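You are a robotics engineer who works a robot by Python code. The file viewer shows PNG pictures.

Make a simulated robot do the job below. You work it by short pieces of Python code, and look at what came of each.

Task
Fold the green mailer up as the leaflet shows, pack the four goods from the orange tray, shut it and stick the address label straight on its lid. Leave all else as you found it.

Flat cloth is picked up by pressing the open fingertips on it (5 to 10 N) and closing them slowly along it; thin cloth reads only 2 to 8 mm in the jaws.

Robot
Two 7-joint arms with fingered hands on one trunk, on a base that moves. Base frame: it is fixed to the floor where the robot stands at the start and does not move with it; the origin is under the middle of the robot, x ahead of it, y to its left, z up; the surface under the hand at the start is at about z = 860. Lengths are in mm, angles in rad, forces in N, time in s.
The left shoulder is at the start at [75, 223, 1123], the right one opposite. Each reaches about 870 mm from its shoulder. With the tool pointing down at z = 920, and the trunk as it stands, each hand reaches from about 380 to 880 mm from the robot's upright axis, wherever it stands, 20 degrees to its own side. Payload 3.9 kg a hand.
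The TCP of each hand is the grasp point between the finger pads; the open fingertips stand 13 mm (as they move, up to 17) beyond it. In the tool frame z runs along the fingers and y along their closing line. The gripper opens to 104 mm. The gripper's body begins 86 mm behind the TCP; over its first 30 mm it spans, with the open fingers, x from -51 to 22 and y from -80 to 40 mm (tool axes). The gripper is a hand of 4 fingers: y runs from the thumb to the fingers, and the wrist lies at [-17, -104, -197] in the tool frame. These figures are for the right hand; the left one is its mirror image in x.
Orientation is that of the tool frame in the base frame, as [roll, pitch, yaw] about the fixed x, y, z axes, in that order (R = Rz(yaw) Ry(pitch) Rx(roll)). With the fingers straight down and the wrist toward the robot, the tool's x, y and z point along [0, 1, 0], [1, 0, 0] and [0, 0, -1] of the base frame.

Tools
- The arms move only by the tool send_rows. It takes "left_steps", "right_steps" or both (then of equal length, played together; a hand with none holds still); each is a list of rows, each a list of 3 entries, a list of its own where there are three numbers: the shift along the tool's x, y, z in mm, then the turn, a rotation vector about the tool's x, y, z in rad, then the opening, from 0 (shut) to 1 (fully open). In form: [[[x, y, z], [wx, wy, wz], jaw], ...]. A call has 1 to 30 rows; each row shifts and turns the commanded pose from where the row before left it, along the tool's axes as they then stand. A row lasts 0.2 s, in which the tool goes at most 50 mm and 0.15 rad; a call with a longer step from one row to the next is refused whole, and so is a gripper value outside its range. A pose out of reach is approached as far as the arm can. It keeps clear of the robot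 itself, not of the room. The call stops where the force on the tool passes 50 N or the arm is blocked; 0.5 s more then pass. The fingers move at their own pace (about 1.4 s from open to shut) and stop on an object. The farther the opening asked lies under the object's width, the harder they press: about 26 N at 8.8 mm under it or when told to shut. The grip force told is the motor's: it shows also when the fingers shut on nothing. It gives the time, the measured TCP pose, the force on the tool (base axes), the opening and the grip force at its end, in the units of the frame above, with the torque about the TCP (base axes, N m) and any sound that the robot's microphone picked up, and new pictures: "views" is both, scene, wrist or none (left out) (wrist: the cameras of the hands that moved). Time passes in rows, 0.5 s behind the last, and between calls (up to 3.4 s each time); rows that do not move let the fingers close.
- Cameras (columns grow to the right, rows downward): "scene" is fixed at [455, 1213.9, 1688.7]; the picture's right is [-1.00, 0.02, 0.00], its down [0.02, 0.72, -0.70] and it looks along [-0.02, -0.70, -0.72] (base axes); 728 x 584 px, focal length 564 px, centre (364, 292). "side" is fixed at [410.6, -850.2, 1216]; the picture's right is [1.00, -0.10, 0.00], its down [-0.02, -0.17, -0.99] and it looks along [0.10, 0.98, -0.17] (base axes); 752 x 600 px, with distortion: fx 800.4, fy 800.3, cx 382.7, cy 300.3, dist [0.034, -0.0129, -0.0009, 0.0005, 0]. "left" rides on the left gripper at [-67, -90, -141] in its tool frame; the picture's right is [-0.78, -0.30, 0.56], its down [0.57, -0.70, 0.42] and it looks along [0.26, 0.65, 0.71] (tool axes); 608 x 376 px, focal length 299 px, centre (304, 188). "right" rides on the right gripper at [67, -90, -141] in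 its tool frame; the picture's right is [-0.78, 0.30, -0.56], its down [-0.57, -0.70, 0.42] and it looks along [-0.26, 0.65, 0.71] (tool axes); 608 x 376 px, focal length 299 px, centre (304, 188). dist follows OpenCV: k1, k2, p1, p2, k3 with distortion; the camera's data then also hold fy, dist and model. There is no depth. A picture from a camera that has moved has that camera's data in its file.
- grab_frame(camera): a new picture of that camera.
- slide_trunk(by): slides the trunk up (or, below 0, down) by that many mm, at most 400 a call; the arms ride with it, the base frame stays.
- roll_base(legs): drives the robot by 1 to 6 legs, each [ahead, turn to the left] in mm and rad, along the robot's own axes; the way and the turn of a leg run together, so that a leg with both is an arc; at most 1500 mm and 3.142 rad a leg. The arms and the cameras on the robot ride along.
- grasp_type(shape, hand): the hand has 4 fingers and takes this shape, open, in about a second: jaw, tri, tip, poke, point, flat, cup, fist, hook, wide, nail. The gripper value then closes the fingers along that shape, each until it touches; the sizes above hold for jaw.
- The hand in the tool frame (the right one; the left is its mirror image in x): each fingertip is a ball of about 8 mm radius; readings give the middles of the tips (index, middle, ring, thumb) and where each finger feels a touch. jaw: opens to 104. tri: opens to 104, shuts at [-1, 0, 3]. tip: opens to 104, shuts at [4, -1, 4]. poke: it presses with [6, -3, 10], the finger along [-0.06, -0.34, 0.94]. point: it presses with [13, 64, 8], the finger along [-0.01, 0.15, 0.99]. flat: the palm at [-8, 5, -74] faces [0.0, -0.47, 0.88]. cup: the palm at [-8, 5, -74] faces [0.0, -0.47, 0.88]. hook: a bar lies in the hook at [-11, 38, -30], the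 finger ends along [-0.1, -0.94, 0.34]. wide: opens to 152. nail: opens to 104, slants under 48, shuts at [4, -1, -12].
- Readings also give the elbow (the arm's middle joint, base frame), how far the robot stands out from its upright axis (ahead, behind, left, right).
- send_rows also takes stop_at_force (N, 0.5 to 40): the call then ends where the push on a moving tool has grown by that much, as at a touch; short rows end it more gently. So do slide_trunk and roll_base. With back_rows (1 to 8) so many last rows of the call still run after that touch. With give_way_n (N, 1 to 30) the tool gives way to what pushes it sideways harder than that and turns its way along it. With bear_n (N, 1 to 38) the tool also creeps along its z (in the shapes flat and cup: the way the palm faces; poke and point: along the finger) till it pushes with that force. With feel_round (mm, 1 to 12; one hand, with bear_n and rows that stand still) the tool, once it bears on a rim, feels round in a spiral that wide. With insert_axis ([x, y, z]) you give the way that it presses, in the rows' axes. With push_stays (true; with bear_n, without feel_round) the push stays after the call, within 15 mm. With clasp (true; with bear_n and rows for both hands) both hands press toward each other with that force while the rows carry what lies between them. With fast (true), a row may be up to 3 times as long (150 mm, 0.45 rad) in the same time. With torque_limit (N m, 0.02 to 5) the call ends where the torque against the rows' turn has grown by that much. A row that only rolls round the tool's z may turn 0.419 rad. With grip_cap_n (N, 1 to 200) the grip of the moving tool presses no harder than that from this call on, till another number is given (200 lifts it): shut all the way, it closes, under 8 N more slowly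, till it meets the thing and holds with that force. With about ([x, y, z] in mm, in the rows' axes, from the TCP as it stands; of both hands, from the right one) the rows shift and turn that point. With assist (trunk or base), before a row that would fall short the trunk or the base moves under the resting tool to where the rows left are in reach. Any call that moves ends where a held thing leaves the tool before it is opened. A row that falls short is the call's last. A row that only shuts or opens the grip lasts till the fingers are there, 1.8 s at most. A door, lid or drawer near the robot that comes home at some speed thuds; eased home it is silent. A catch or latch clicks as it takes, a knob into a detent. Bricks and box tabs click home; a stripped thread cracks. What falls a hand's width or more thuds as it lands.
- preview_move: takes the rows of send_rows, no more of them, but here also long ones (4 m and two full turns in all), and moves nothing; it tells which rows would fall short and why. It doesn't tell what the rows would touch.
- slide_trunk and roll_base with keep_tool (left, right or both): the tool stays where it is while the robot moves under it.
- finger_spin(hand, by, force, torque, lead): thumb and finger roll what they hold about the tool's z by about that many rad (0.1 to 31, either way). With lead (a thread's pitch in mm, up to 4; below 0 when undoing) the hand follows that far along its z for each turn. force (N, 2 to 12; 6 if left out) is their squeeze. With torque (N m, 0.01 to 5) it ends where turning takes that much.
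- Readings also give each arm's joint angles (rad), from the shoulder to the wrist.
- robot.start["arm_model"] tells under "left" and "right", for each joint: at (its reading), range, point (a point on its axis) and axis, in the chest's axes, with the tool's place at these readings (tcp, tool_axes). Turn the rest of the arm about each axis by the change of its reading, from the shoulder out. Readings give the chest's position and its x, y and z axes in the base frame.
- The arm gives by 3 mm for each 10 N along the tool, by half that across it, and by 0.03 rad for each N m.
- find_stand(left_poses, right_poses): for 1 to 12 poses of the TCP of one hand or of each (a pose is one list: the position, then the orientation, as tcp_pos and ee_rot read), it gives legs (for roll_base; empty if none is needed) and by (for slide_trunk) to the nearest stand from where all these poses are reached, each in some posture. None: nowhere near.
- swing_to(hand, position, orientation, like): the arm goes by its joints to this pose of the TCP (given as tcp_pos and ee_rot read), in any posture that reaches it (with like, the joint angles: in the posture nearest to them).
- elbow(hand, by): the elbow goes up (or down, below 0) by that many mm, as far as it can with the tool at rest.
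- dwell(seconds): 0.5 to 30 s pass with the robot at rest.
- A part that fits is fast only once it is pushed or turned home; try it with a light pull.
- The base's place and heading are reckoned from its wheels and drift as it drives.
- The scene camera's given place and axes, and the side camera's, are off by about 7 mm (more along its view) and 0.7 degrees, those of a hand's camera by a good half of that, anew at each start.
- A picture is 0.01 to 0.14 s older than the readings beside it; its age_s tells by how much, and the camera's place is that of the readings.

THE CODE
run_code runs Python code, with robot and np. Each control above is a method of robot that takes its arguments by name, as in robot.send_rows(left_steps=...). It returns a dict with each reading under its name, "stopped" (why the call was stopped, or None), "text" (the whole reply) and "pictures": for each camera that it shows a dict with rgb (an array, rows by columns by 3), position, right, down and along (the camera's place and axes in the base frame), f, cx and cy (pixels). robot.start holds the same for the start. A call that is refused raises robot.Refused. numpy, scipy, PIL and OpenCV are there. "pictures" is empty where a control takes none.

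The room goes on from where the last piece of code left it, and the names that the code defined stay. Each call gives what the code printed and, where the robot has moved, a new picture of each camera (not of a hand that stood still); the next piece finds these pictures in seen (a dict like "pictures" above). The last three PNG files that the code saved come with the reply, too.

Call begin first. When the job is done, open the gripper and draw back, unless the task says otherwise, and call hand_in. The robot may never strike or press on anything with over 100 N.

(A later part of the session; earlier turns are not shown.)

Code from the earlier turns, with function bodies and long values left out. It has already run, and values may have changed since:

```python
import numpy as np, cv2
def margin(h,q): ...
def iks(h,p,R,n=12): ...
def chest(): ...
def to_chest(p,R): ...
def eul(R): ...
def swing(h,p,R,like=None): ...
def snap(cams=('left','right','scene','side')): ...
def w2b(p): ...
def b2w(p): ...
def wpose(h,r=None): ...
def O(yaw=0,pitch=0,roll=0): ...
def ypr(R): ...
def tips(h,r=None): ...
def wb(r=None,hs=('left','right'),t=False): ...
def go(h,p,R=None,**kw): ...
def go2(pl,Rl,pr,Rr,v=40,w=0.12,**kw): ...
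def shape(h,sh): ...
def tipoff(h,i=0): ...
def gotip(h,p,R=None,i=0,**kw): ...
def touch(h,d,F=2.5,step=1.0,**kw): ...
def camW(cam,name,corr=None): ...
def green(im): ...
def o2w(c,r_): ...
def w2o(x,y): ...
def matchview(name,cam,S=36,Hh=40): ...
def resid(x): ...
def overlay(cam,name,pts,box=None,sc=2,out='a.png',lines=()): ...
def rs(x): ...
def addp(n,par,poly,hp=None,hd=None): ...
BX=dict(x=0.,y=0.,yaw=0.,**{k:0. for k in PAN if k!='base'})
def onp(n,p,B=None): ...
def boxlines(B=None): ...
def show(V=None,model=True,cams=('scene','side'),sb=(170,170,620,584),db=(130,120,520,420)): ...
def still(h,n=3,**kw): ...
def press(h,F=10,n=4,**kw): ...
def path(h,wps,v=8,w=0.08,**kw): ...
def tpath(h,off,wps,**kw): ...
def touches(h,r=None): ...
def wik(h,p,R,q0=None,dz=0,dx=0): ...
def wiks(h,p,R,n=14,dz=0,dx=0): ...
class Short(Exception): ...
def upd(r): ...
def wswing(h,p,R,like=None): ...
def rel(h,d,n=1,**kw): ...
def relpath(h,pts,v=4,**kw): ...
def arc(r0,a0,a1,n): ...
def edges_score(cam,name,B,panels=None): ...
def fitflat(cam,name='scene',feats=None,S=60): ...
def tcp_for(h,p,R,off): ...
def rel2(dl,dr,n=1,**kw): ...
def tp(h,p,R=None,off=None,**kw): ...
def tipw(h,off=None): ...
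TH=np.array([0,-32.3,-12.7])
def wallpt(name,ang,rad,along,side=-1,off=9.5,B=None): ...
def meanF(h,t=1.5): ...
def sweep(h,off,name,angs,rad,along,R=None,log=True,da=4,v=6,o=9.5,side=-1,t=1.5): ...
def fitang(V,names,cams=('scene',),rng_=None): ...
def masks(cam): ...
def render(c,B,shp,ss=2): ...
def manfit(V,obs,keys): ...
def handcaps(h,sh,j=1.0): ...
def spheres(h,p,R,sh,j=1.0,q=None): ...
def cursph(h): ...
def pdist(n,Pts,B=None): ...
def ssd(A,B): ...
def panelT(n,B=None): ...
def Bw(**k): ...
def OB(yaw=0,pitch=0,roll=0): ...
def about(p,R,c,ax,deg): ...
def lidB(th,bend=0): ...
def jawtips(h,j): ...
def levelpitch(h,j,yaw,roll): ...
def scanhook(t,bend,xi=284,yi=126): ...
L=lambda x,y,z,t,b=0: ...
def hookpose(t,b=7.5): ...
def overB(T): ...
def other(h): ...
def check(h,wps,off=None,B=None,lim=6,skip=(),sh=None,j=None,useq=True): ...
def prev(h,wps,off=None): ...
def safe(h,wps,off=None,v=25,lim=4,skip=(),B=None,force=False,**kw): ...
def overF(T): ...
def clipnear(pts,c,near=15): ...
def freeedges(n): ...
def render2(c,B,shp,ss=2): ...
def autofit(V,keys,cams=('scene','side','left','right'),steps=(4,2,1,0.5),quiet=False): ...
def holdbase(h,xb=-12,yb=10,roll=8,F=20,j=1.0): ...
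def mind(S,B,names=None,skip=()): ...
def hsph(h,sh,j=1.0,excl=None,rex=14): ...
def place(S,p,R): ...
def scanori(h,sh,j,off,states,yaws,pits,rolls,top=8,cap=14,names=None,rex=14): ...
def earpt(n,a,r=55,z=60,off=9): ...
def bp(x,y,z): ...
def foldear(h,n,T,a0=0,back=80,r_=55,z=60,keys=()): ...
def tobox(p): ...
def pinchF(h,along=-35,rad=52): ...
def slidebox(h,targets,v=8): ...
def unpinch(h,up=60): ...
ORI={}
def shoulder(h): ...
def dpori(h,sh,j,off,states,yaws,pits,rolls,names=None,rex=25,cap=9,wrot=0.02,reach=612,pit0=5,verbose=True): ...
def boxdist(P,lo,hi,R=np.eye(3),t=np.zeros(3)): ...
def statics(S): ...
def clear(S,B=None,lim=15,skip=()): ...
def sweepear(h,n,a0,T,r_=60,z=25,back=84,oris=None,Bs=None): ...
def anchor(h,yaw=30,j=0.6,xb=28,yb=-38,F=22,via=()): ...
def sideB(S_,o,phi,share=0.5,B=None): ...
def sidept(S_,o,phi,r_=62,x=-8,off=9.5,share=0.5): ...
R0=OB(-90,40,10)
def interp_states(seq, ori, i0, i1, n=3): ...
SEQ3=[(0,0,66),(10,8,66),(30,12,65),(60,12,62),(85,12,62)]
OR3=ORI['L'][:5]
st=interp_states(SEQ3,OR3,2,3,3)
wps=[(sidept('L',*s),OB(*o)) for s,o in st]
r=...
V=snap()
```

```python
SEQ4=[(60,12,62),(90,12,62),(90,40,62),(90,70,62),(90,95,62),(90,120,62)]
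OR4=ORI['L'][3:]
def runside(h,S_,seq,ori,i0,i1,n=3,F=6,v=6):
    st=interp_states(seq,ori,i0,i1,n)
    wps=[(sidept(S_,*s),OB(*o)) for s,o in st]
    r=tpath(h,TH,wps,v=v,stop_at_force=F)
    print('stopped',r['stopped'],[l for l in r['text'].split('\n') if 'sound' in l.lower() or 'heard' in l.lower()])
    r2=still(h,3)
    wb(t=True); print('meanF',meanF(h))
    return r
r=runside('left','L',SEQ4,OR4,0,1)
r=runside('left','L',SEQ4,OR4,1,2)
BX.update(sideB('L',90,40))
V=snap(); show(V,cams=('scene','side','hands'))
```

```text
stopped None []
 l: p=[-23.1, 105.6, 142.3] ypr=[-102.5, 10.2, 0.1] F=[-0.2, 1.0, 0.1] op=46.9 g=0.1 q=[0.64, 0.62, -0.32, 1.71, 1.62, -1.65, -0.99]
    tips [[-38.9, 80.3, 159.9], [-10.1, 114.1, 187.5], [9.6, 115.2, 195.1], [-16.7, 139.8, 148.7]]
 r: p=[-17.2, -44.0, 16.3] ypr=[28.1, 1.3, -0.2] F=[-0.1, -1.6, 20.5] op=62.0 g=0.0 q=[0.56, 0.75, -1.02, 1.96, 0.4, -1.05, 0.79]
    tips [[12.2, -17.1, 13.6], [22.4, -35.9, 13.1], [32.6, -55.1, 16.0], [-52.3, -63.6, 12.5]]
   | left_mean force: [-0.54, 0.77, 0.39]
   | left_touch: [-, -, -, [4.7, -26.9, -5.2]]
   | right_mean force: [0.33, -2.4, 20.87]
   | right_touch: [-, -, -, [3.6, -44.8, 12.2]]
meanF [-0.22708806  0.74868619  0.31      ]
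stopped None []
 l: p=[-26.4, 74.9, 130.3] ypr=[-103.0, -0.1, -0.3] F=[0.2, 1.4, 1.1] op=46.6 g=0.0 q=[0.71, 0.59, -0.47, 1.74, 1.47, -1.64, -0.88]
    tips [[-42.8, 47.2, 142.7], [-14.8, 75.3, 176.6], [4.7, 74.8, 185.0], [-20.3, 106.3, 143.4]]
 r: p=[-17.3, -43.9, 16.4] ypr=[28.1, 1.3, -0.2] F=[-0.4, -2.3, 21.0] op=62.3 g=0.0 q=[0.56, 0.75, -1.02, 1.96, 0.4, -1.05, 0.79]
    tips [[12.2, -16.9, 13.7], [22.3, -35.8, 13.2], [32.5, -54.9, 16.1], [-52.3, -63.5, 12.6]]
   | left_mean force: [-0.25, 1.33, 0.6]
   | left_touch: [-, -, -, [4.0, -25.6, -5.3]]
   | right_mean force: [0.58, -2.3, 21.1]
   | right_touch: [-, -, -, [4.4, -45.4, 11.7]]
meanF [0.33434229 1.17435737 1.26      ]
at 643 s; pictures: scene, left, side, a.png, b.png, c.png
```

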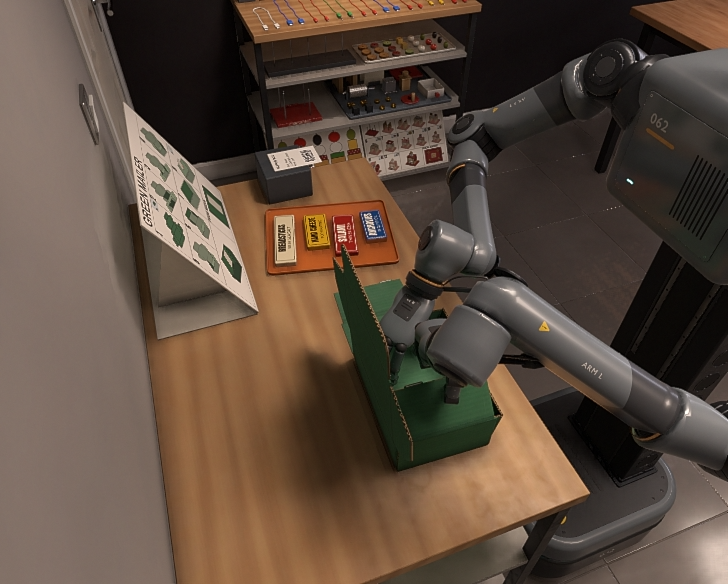

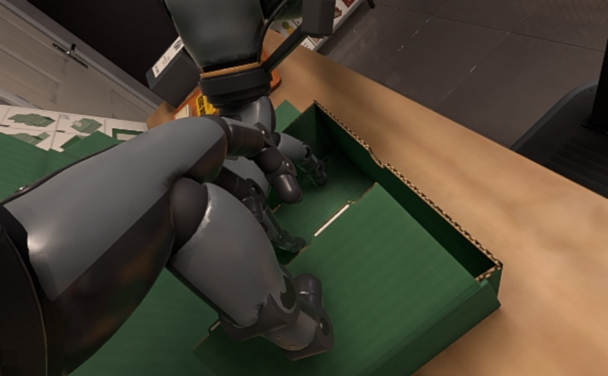

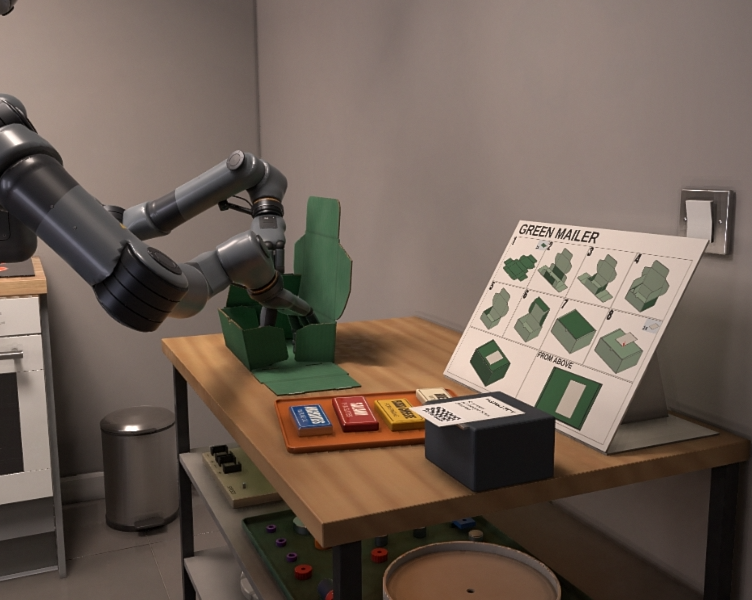

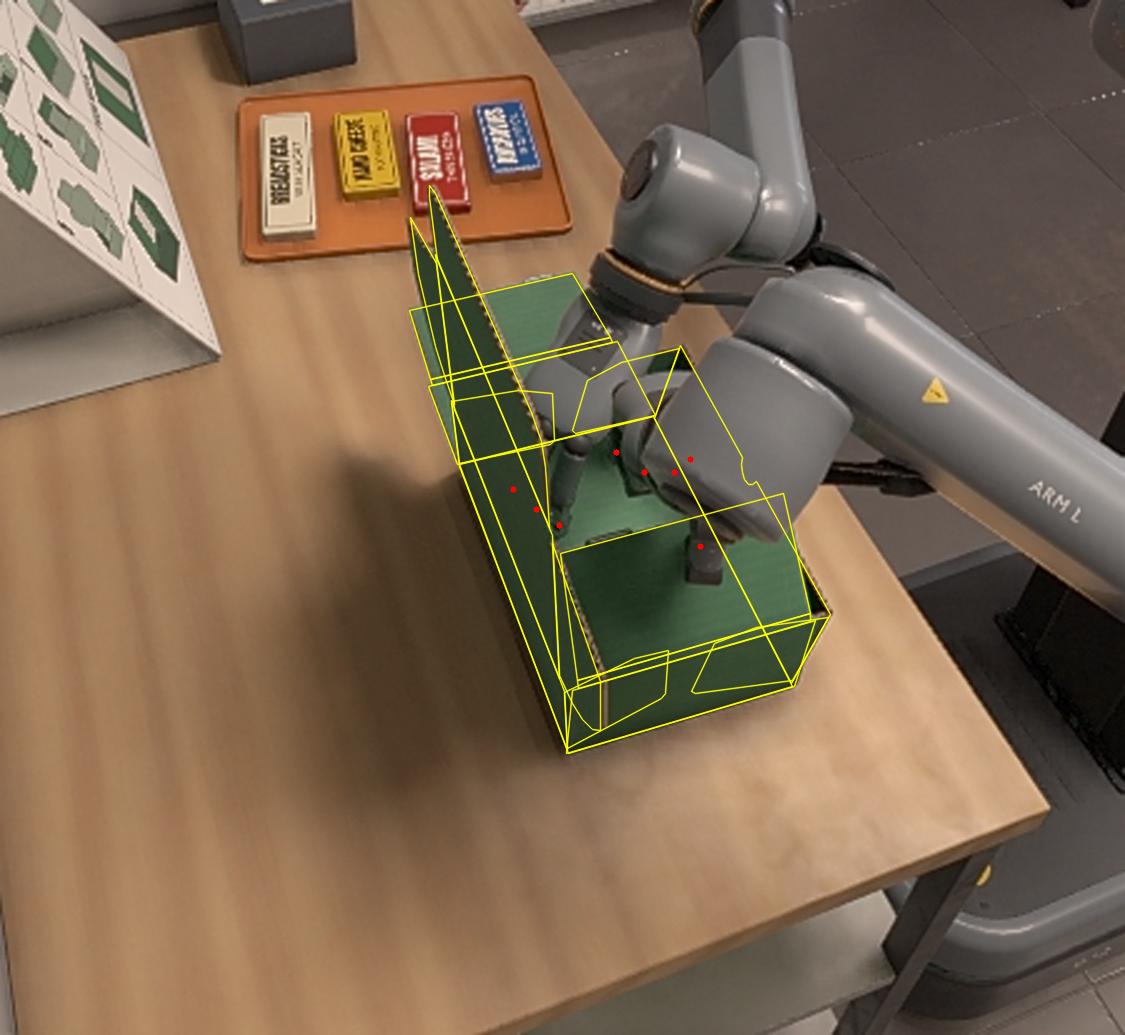

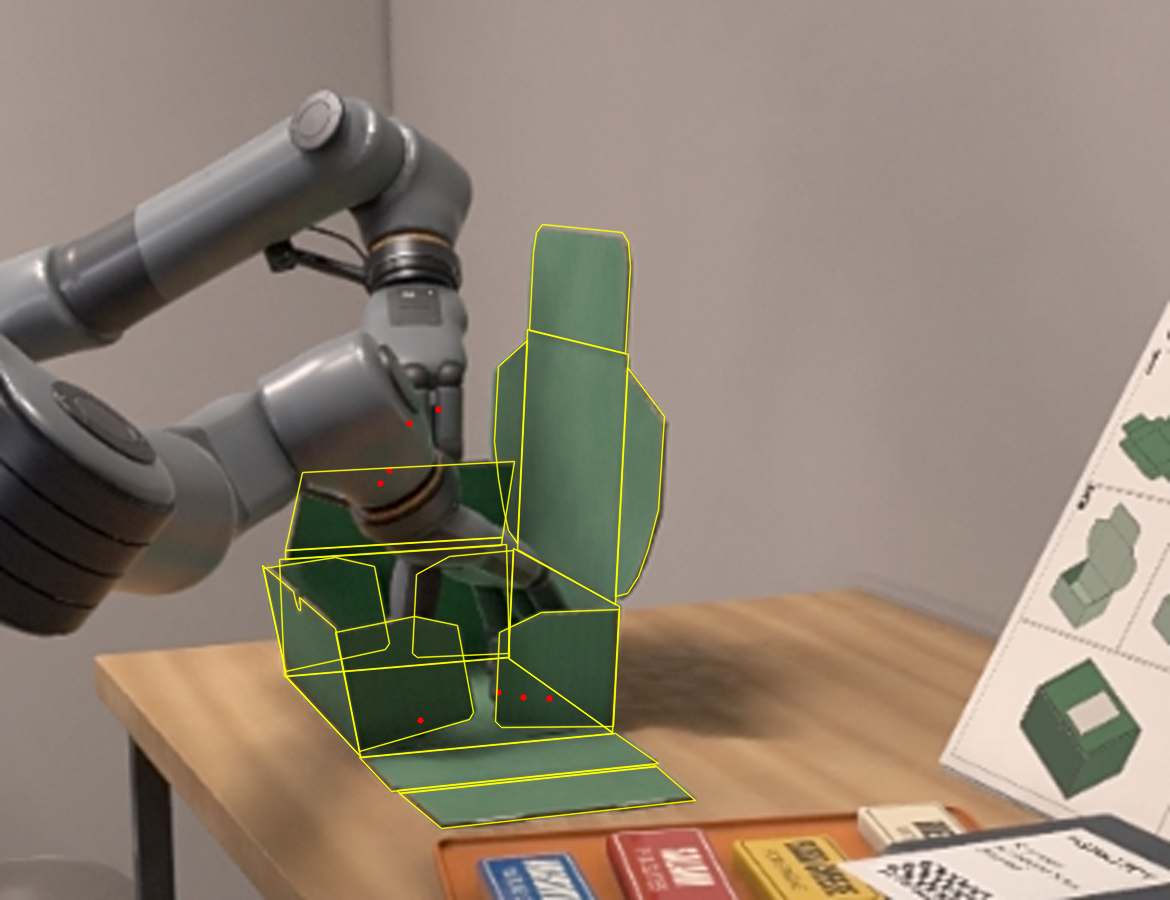

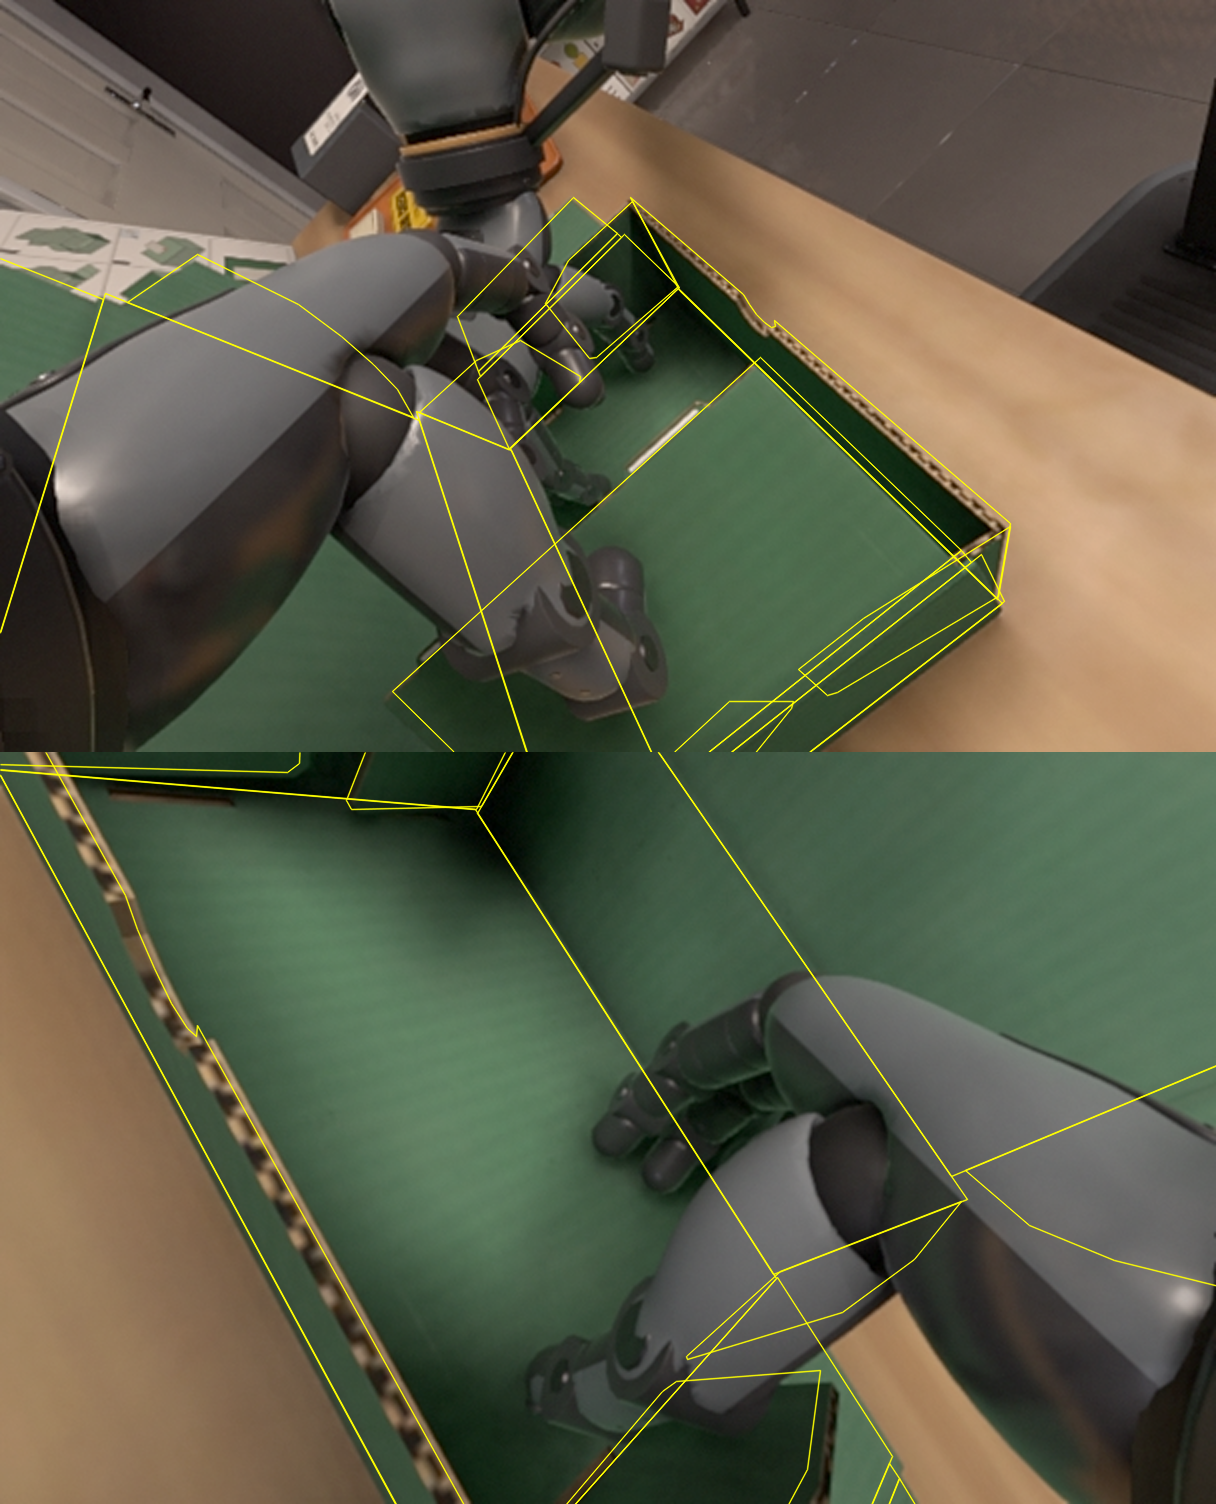

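```python
st=interp_states(SEQ4,OR4,2,5,2)
wps=[(sidept('L',*s),OB(*o)) for s,o in st]
res=check('left',wps,TH,lim=6,skip=('iL','sL','oL'))
if res[1]>12:
    r=runside('left','L',SEQ4,OR4,2,3)
    if not r['stopped']:
        r=runside('left','L',SEQ4,OR4,3,4)
    BX.update(sideB('L',90,95))
    V=snap(); show(V,cams=('scene','side','hands'))
```

```text
check left: other arm 2, ik 0.001, margin 0.38, q_end [0.71, 0.51, -0.69, 1.66, 1.23, -1.53, -0.88] {}
at 643 s; pictures: none, as the robot has not moved
```

```python
SO=cursph('right')
print(type(SO), np.array(SO).shape)
def near(h,p,R,sh,j,SO,q=None):
    S=np.array(spheres(h,p,R,sh,j,q)); SO=np.array(SO)
    D=np.linalg.norm(S[:,None,:3]-SO[None,:,:3],axis=2)-S[:,None,3]-SO[None,:,3]
    i,k=np.unravel_index(D.argmin(),D.shape)
    return round(D.min(),1),np.round(S[i]).tolist(),np.round(SO[k]).tolist()
for (s,o),(pt,R) in zip(st,wps):
    print(s,o,near('left',pt-R@TH,R,'nail',0.45,SO))
```

```text
<class 'numpy.ndarray'> (159, 4)
[90. 55. 62.] [-100.    0.    0.] (np.float64(45.6), [-45.0, 22.0, 138.0, 10.0], [-21.0, -41.0, 111.0, 17.0])
[90. 70. 62.] [-100.    0.    0.] (np.float64(31.1), [-2.0, 21.0, 131.0, 10.0], [0.0, -27.0, 100.0, 17.0])
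[90.  82.5 62. ] [-100.    0.    0.] (np.float64(19.9), [-3.0, 15.0, 118.0, 10.0], [0.0, -27.0, 100.0, 17.0])
[90. 95. 62.] [-100.    0.    0.] (np.float64(13.6), [-3.0, 12.0, 104.0, 10.0], [0.0, -27.0, 100.0, 17.0])
[ 90.  107.5  62. ] [-100.   -5.    0.] (np.float64(7.7), [-4.0, 5.0, 110.0, 10.0], [0.0, -27.0, 100.0, 17.0])
[ 90. 120.  62.] [-100.  -10.    0.] (np.float64(2.0), [-6.0, -1.0, 110.0, 10.0], [0.0, -27.0, 100.0, 17.0])
at 643 s; pictures: none, as the robot has not moved
```

```python
r=runside('left','L',SEQ4,OR4,2,3)
if not r['stopped']:
    r=runside('left','L',SEQ4,OR4,3,4)
BX.update(sideB('L',90,95))
V=snap(); show(V,cams=('scene','side','hands'))
```

```text
stopped None []
 l: p=[-25.9, 48.8, 103.0] ypr=[-102.5, -0.2, 0.2] F=[0.9, 1.3, 1.4] op=46.2 g=0.1 q=[0.7, 0.54, -0.53, 1.72, 1.41, -1.58, -0.88]
    tips [[-42.3, 20.9, 115.2], [-14.8, 49.2, 149.5], [4.6, 48.9, 157.9], [-19.6, 80.5, 116.3]]
 r: p=[-16.9, -43.9, 16.6] ypr=[28.1, 1.3, -0.2] F=[0.6, -2.3, 20.4] op=63.4 g=0.0 q=[0.56, 0.75, -1.02, 1.96, 0.4, -1.05, 0.79]
    tips [[12.6, -17.0, 13.9], [22.8, -35.8, 13.4], [32.9, -55.0, 16.3], [-51.9, -63.5, 12.8]]
   | left_mean force: [-0.25, 1.0, 1.38]
   | left_touch: [-, -, -, [3.9, -25.5, -4.5]]
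   | right_mean force: [1.31, -1.88, 21.54]
   | right_touch: [-, -, -, [3.4, -44.9, 11.1]]
meanF [0.44206623 0.19125231 1.5       ]
stopped None []
 l: p=[-26.4, 44.5, 76.8] ypr=[-102.5, 0.0, -0.3] F=[0.5, -1.3, 0.8] op=46.4 g=0.0 q=[0.68, 0.52, -0.56, 1.68, 1.38, -1.54, -0.92]
    tips [[-42.6, 16.7, 89.3], [-14.8, 45.1, 123.1], [4.7, 44.8, 131.4], [-19.9, 76.3, 90.0]]
 r: p=[-17.0, -44.0, 16.5] ypr=[28.1, 1.3, -0.2] F=[0.5, -2.1, 22.2] op=63.0 g=0.1 q=[0.56, 0.75, -1.02, 1.96, 0.4, -1.05, 0.79]
    tips [[12.5, -17.0, 13.8], [22.6, -35.9, 13.3], [32.8, -55.0, 16.2], [-51.2, -62.6, 12.3]]
   | left_mean force: [0.69, 0.41, 1.46]
   | left_touch: [-, -, -, [-4.6, -27.8, -3.4]]
   | right_mean force: [0.48, -1.59, 20.64]
   | right_touch: [-, -, -, [2.8, -44.9, 12.4]]
meanF [ 0.28881648 -0.30575323  1.36      ]
at 651 s; pictures: scene, left, side, a.png, b.png, c.png
```

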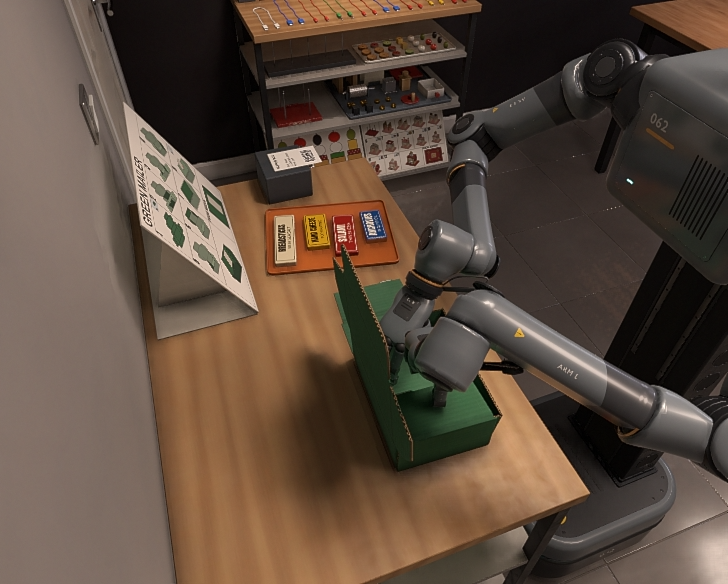

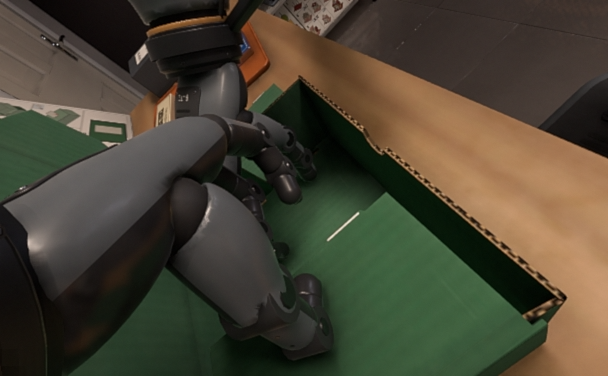

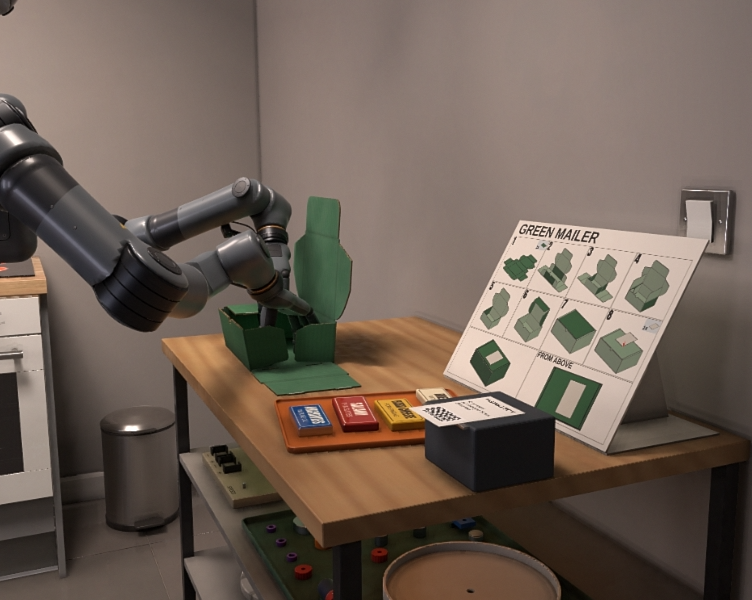

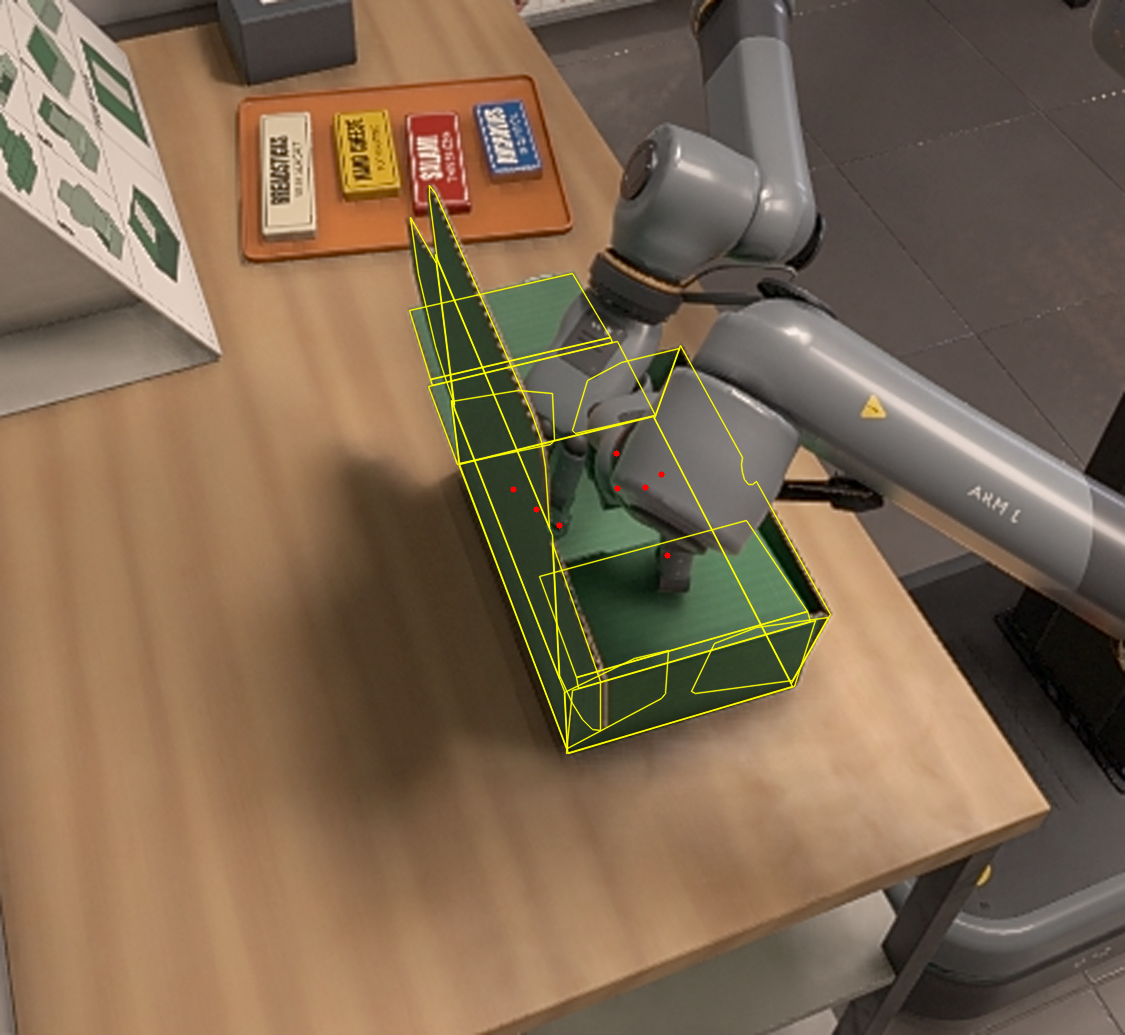

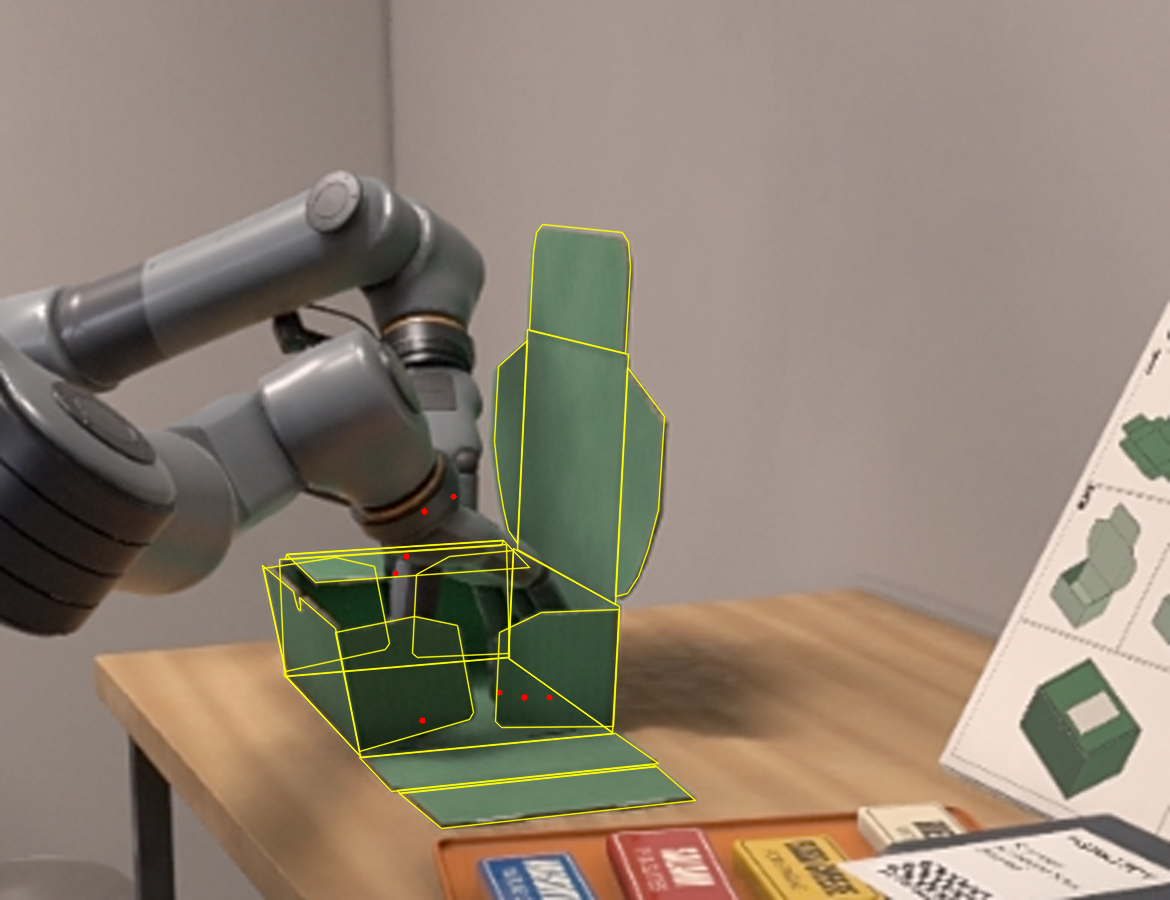

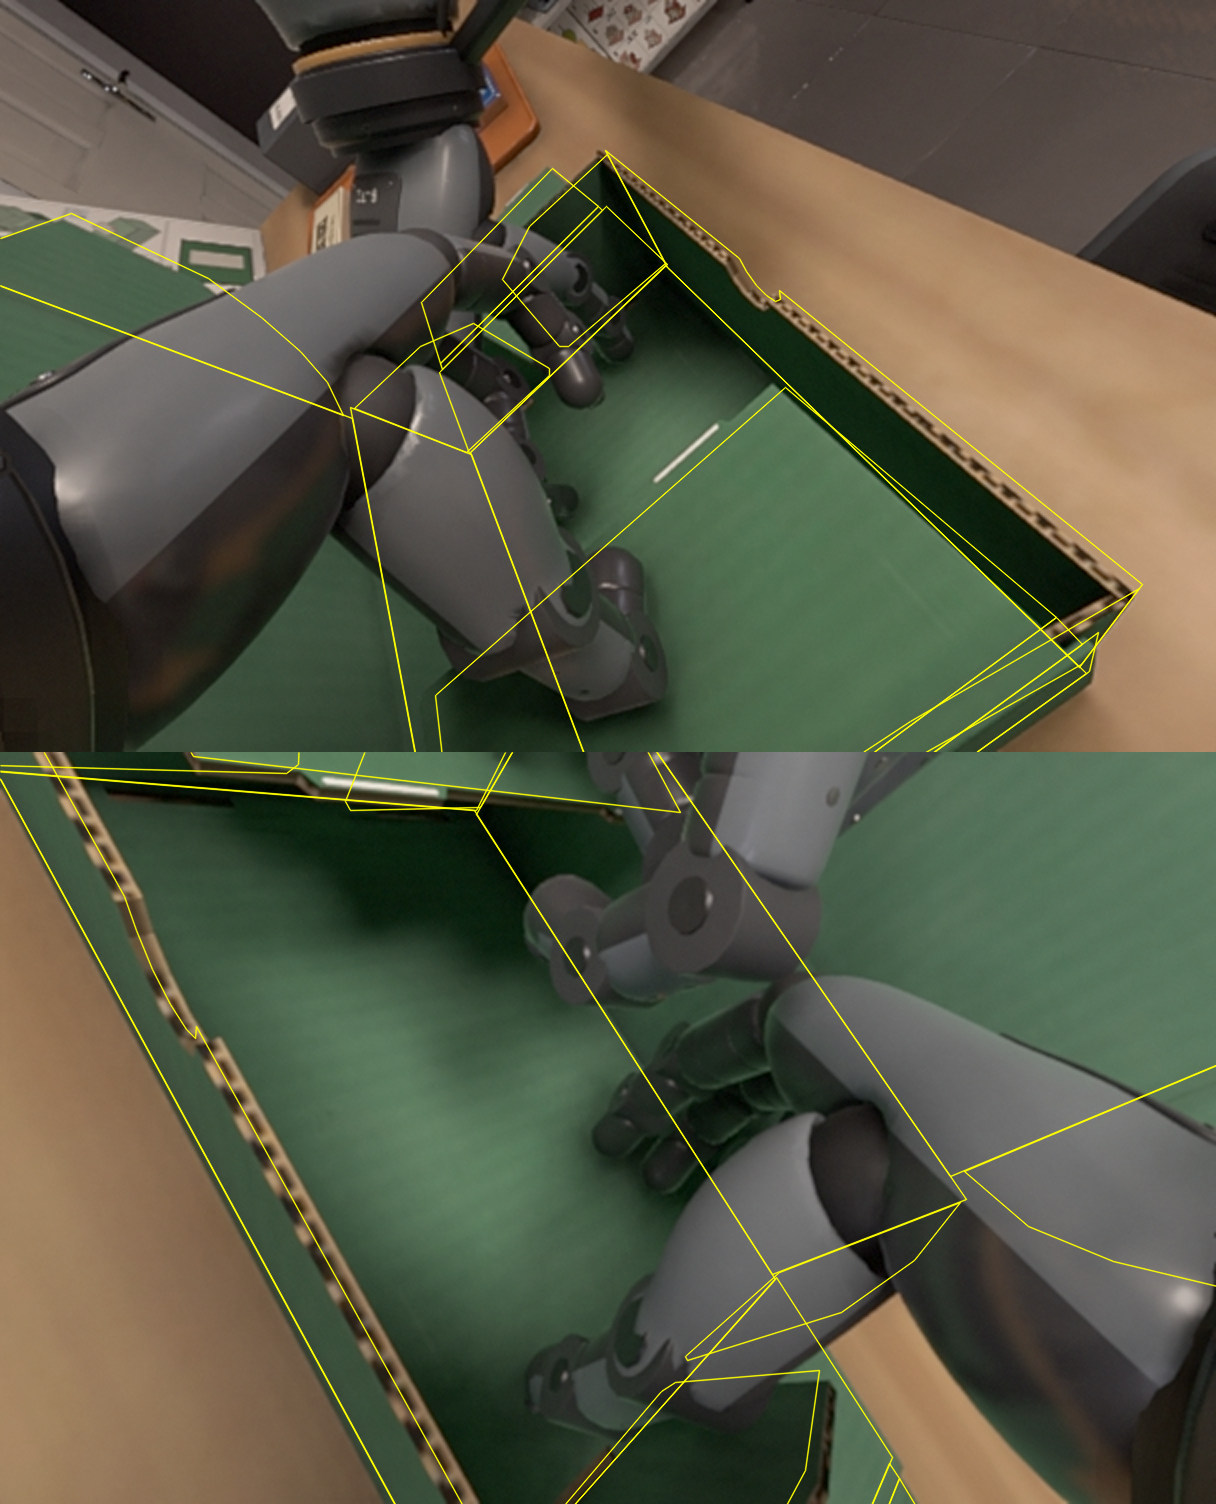

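```python
SEQr=[(90,95,62),(90,70,62),(80,52,62),(55,45,62)]
ORr=[(-100,0,0),(-100,0,0),(-100,5,0),(-100,10,0)]
st=interp_states(SEQr,ORr,0,3,2)
for s,o in st:
    pt=sidept('L',*s); R=OB(*o)
    S=spheres('left',pt-R@TH,R,'nail',0.45)
    print(s,np.round(pt),clear(S,sideB('L',s[0],s[1]),lim=8))
wps=[(sidept('L',*s),OB(*o)) for s,o in st]
r=tpath('left',TH,wps,v=8,stop_at_force=5); wb(t=True)
V=snap(); 
BX.update(sideB('L',60,50))
show(V,cams=('scene','side','hands'))
```

```text
[90.  82.5 62. ] [-19.  77. 104.] {'iL': (-1, [-20, 77, 104, 8])}
[90. 70. 62.] [-19.  83. 117.] {'iL': (-1, [-19, 82, 117, 8])}
[85. 61. 62.] [-18.  99. 130.] {'iL': (-1, [-18, 99, 130, 8])}
[80. 52. 62.] [-17. 119. 139.] {'iL': (-1, [-18, 119, 139, 8])}
[67.5 48.5 62. ] [-16. 153. 142.] {'iL': (-1, [-16, 153, 142, 8])}
[55. 45. 62.] [-14. 187. 136.] {'iL': (-1, [-14, 187, 136, 8])}
 l: p=[-20.8, 154.0, 127.8] ypr=[-103.0, 10.2, 0.1] F=[-0.9, 0.5, 0.0] op=45.9 g=0.0 q=[0.6, 0.68, -0.27, 1.65, 1.66, -1.69, -1.1]
    tips [[-36.8, 128.9, 145.4], [-7.7, 162.4, 172.9], [12.1, 163.3, 180.5], [-13.0, 186.7, 134.2]]
 r: p=[-16.9, -43.8, 16.7] ypr=[28.1, 1.3, -0.2] F=[0.2, -2.2, 20.5] op=64.1 g=0.0 q=[0.56, 0.75, -1.02, 1.96, 0.4, -1.05, 0.79]
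    tips [[12.6, -16.9, 14.0], [22.8, -35.7, 13.5], [32.9, -54.9, 16.4], [-51.0, -62.4, 12.5]]
   | right_touch: [-, -, -, [3.8, -45.4, 11.9]]
at 657 s; pictures: scene, left, side, a.png, b.png, c.png
```

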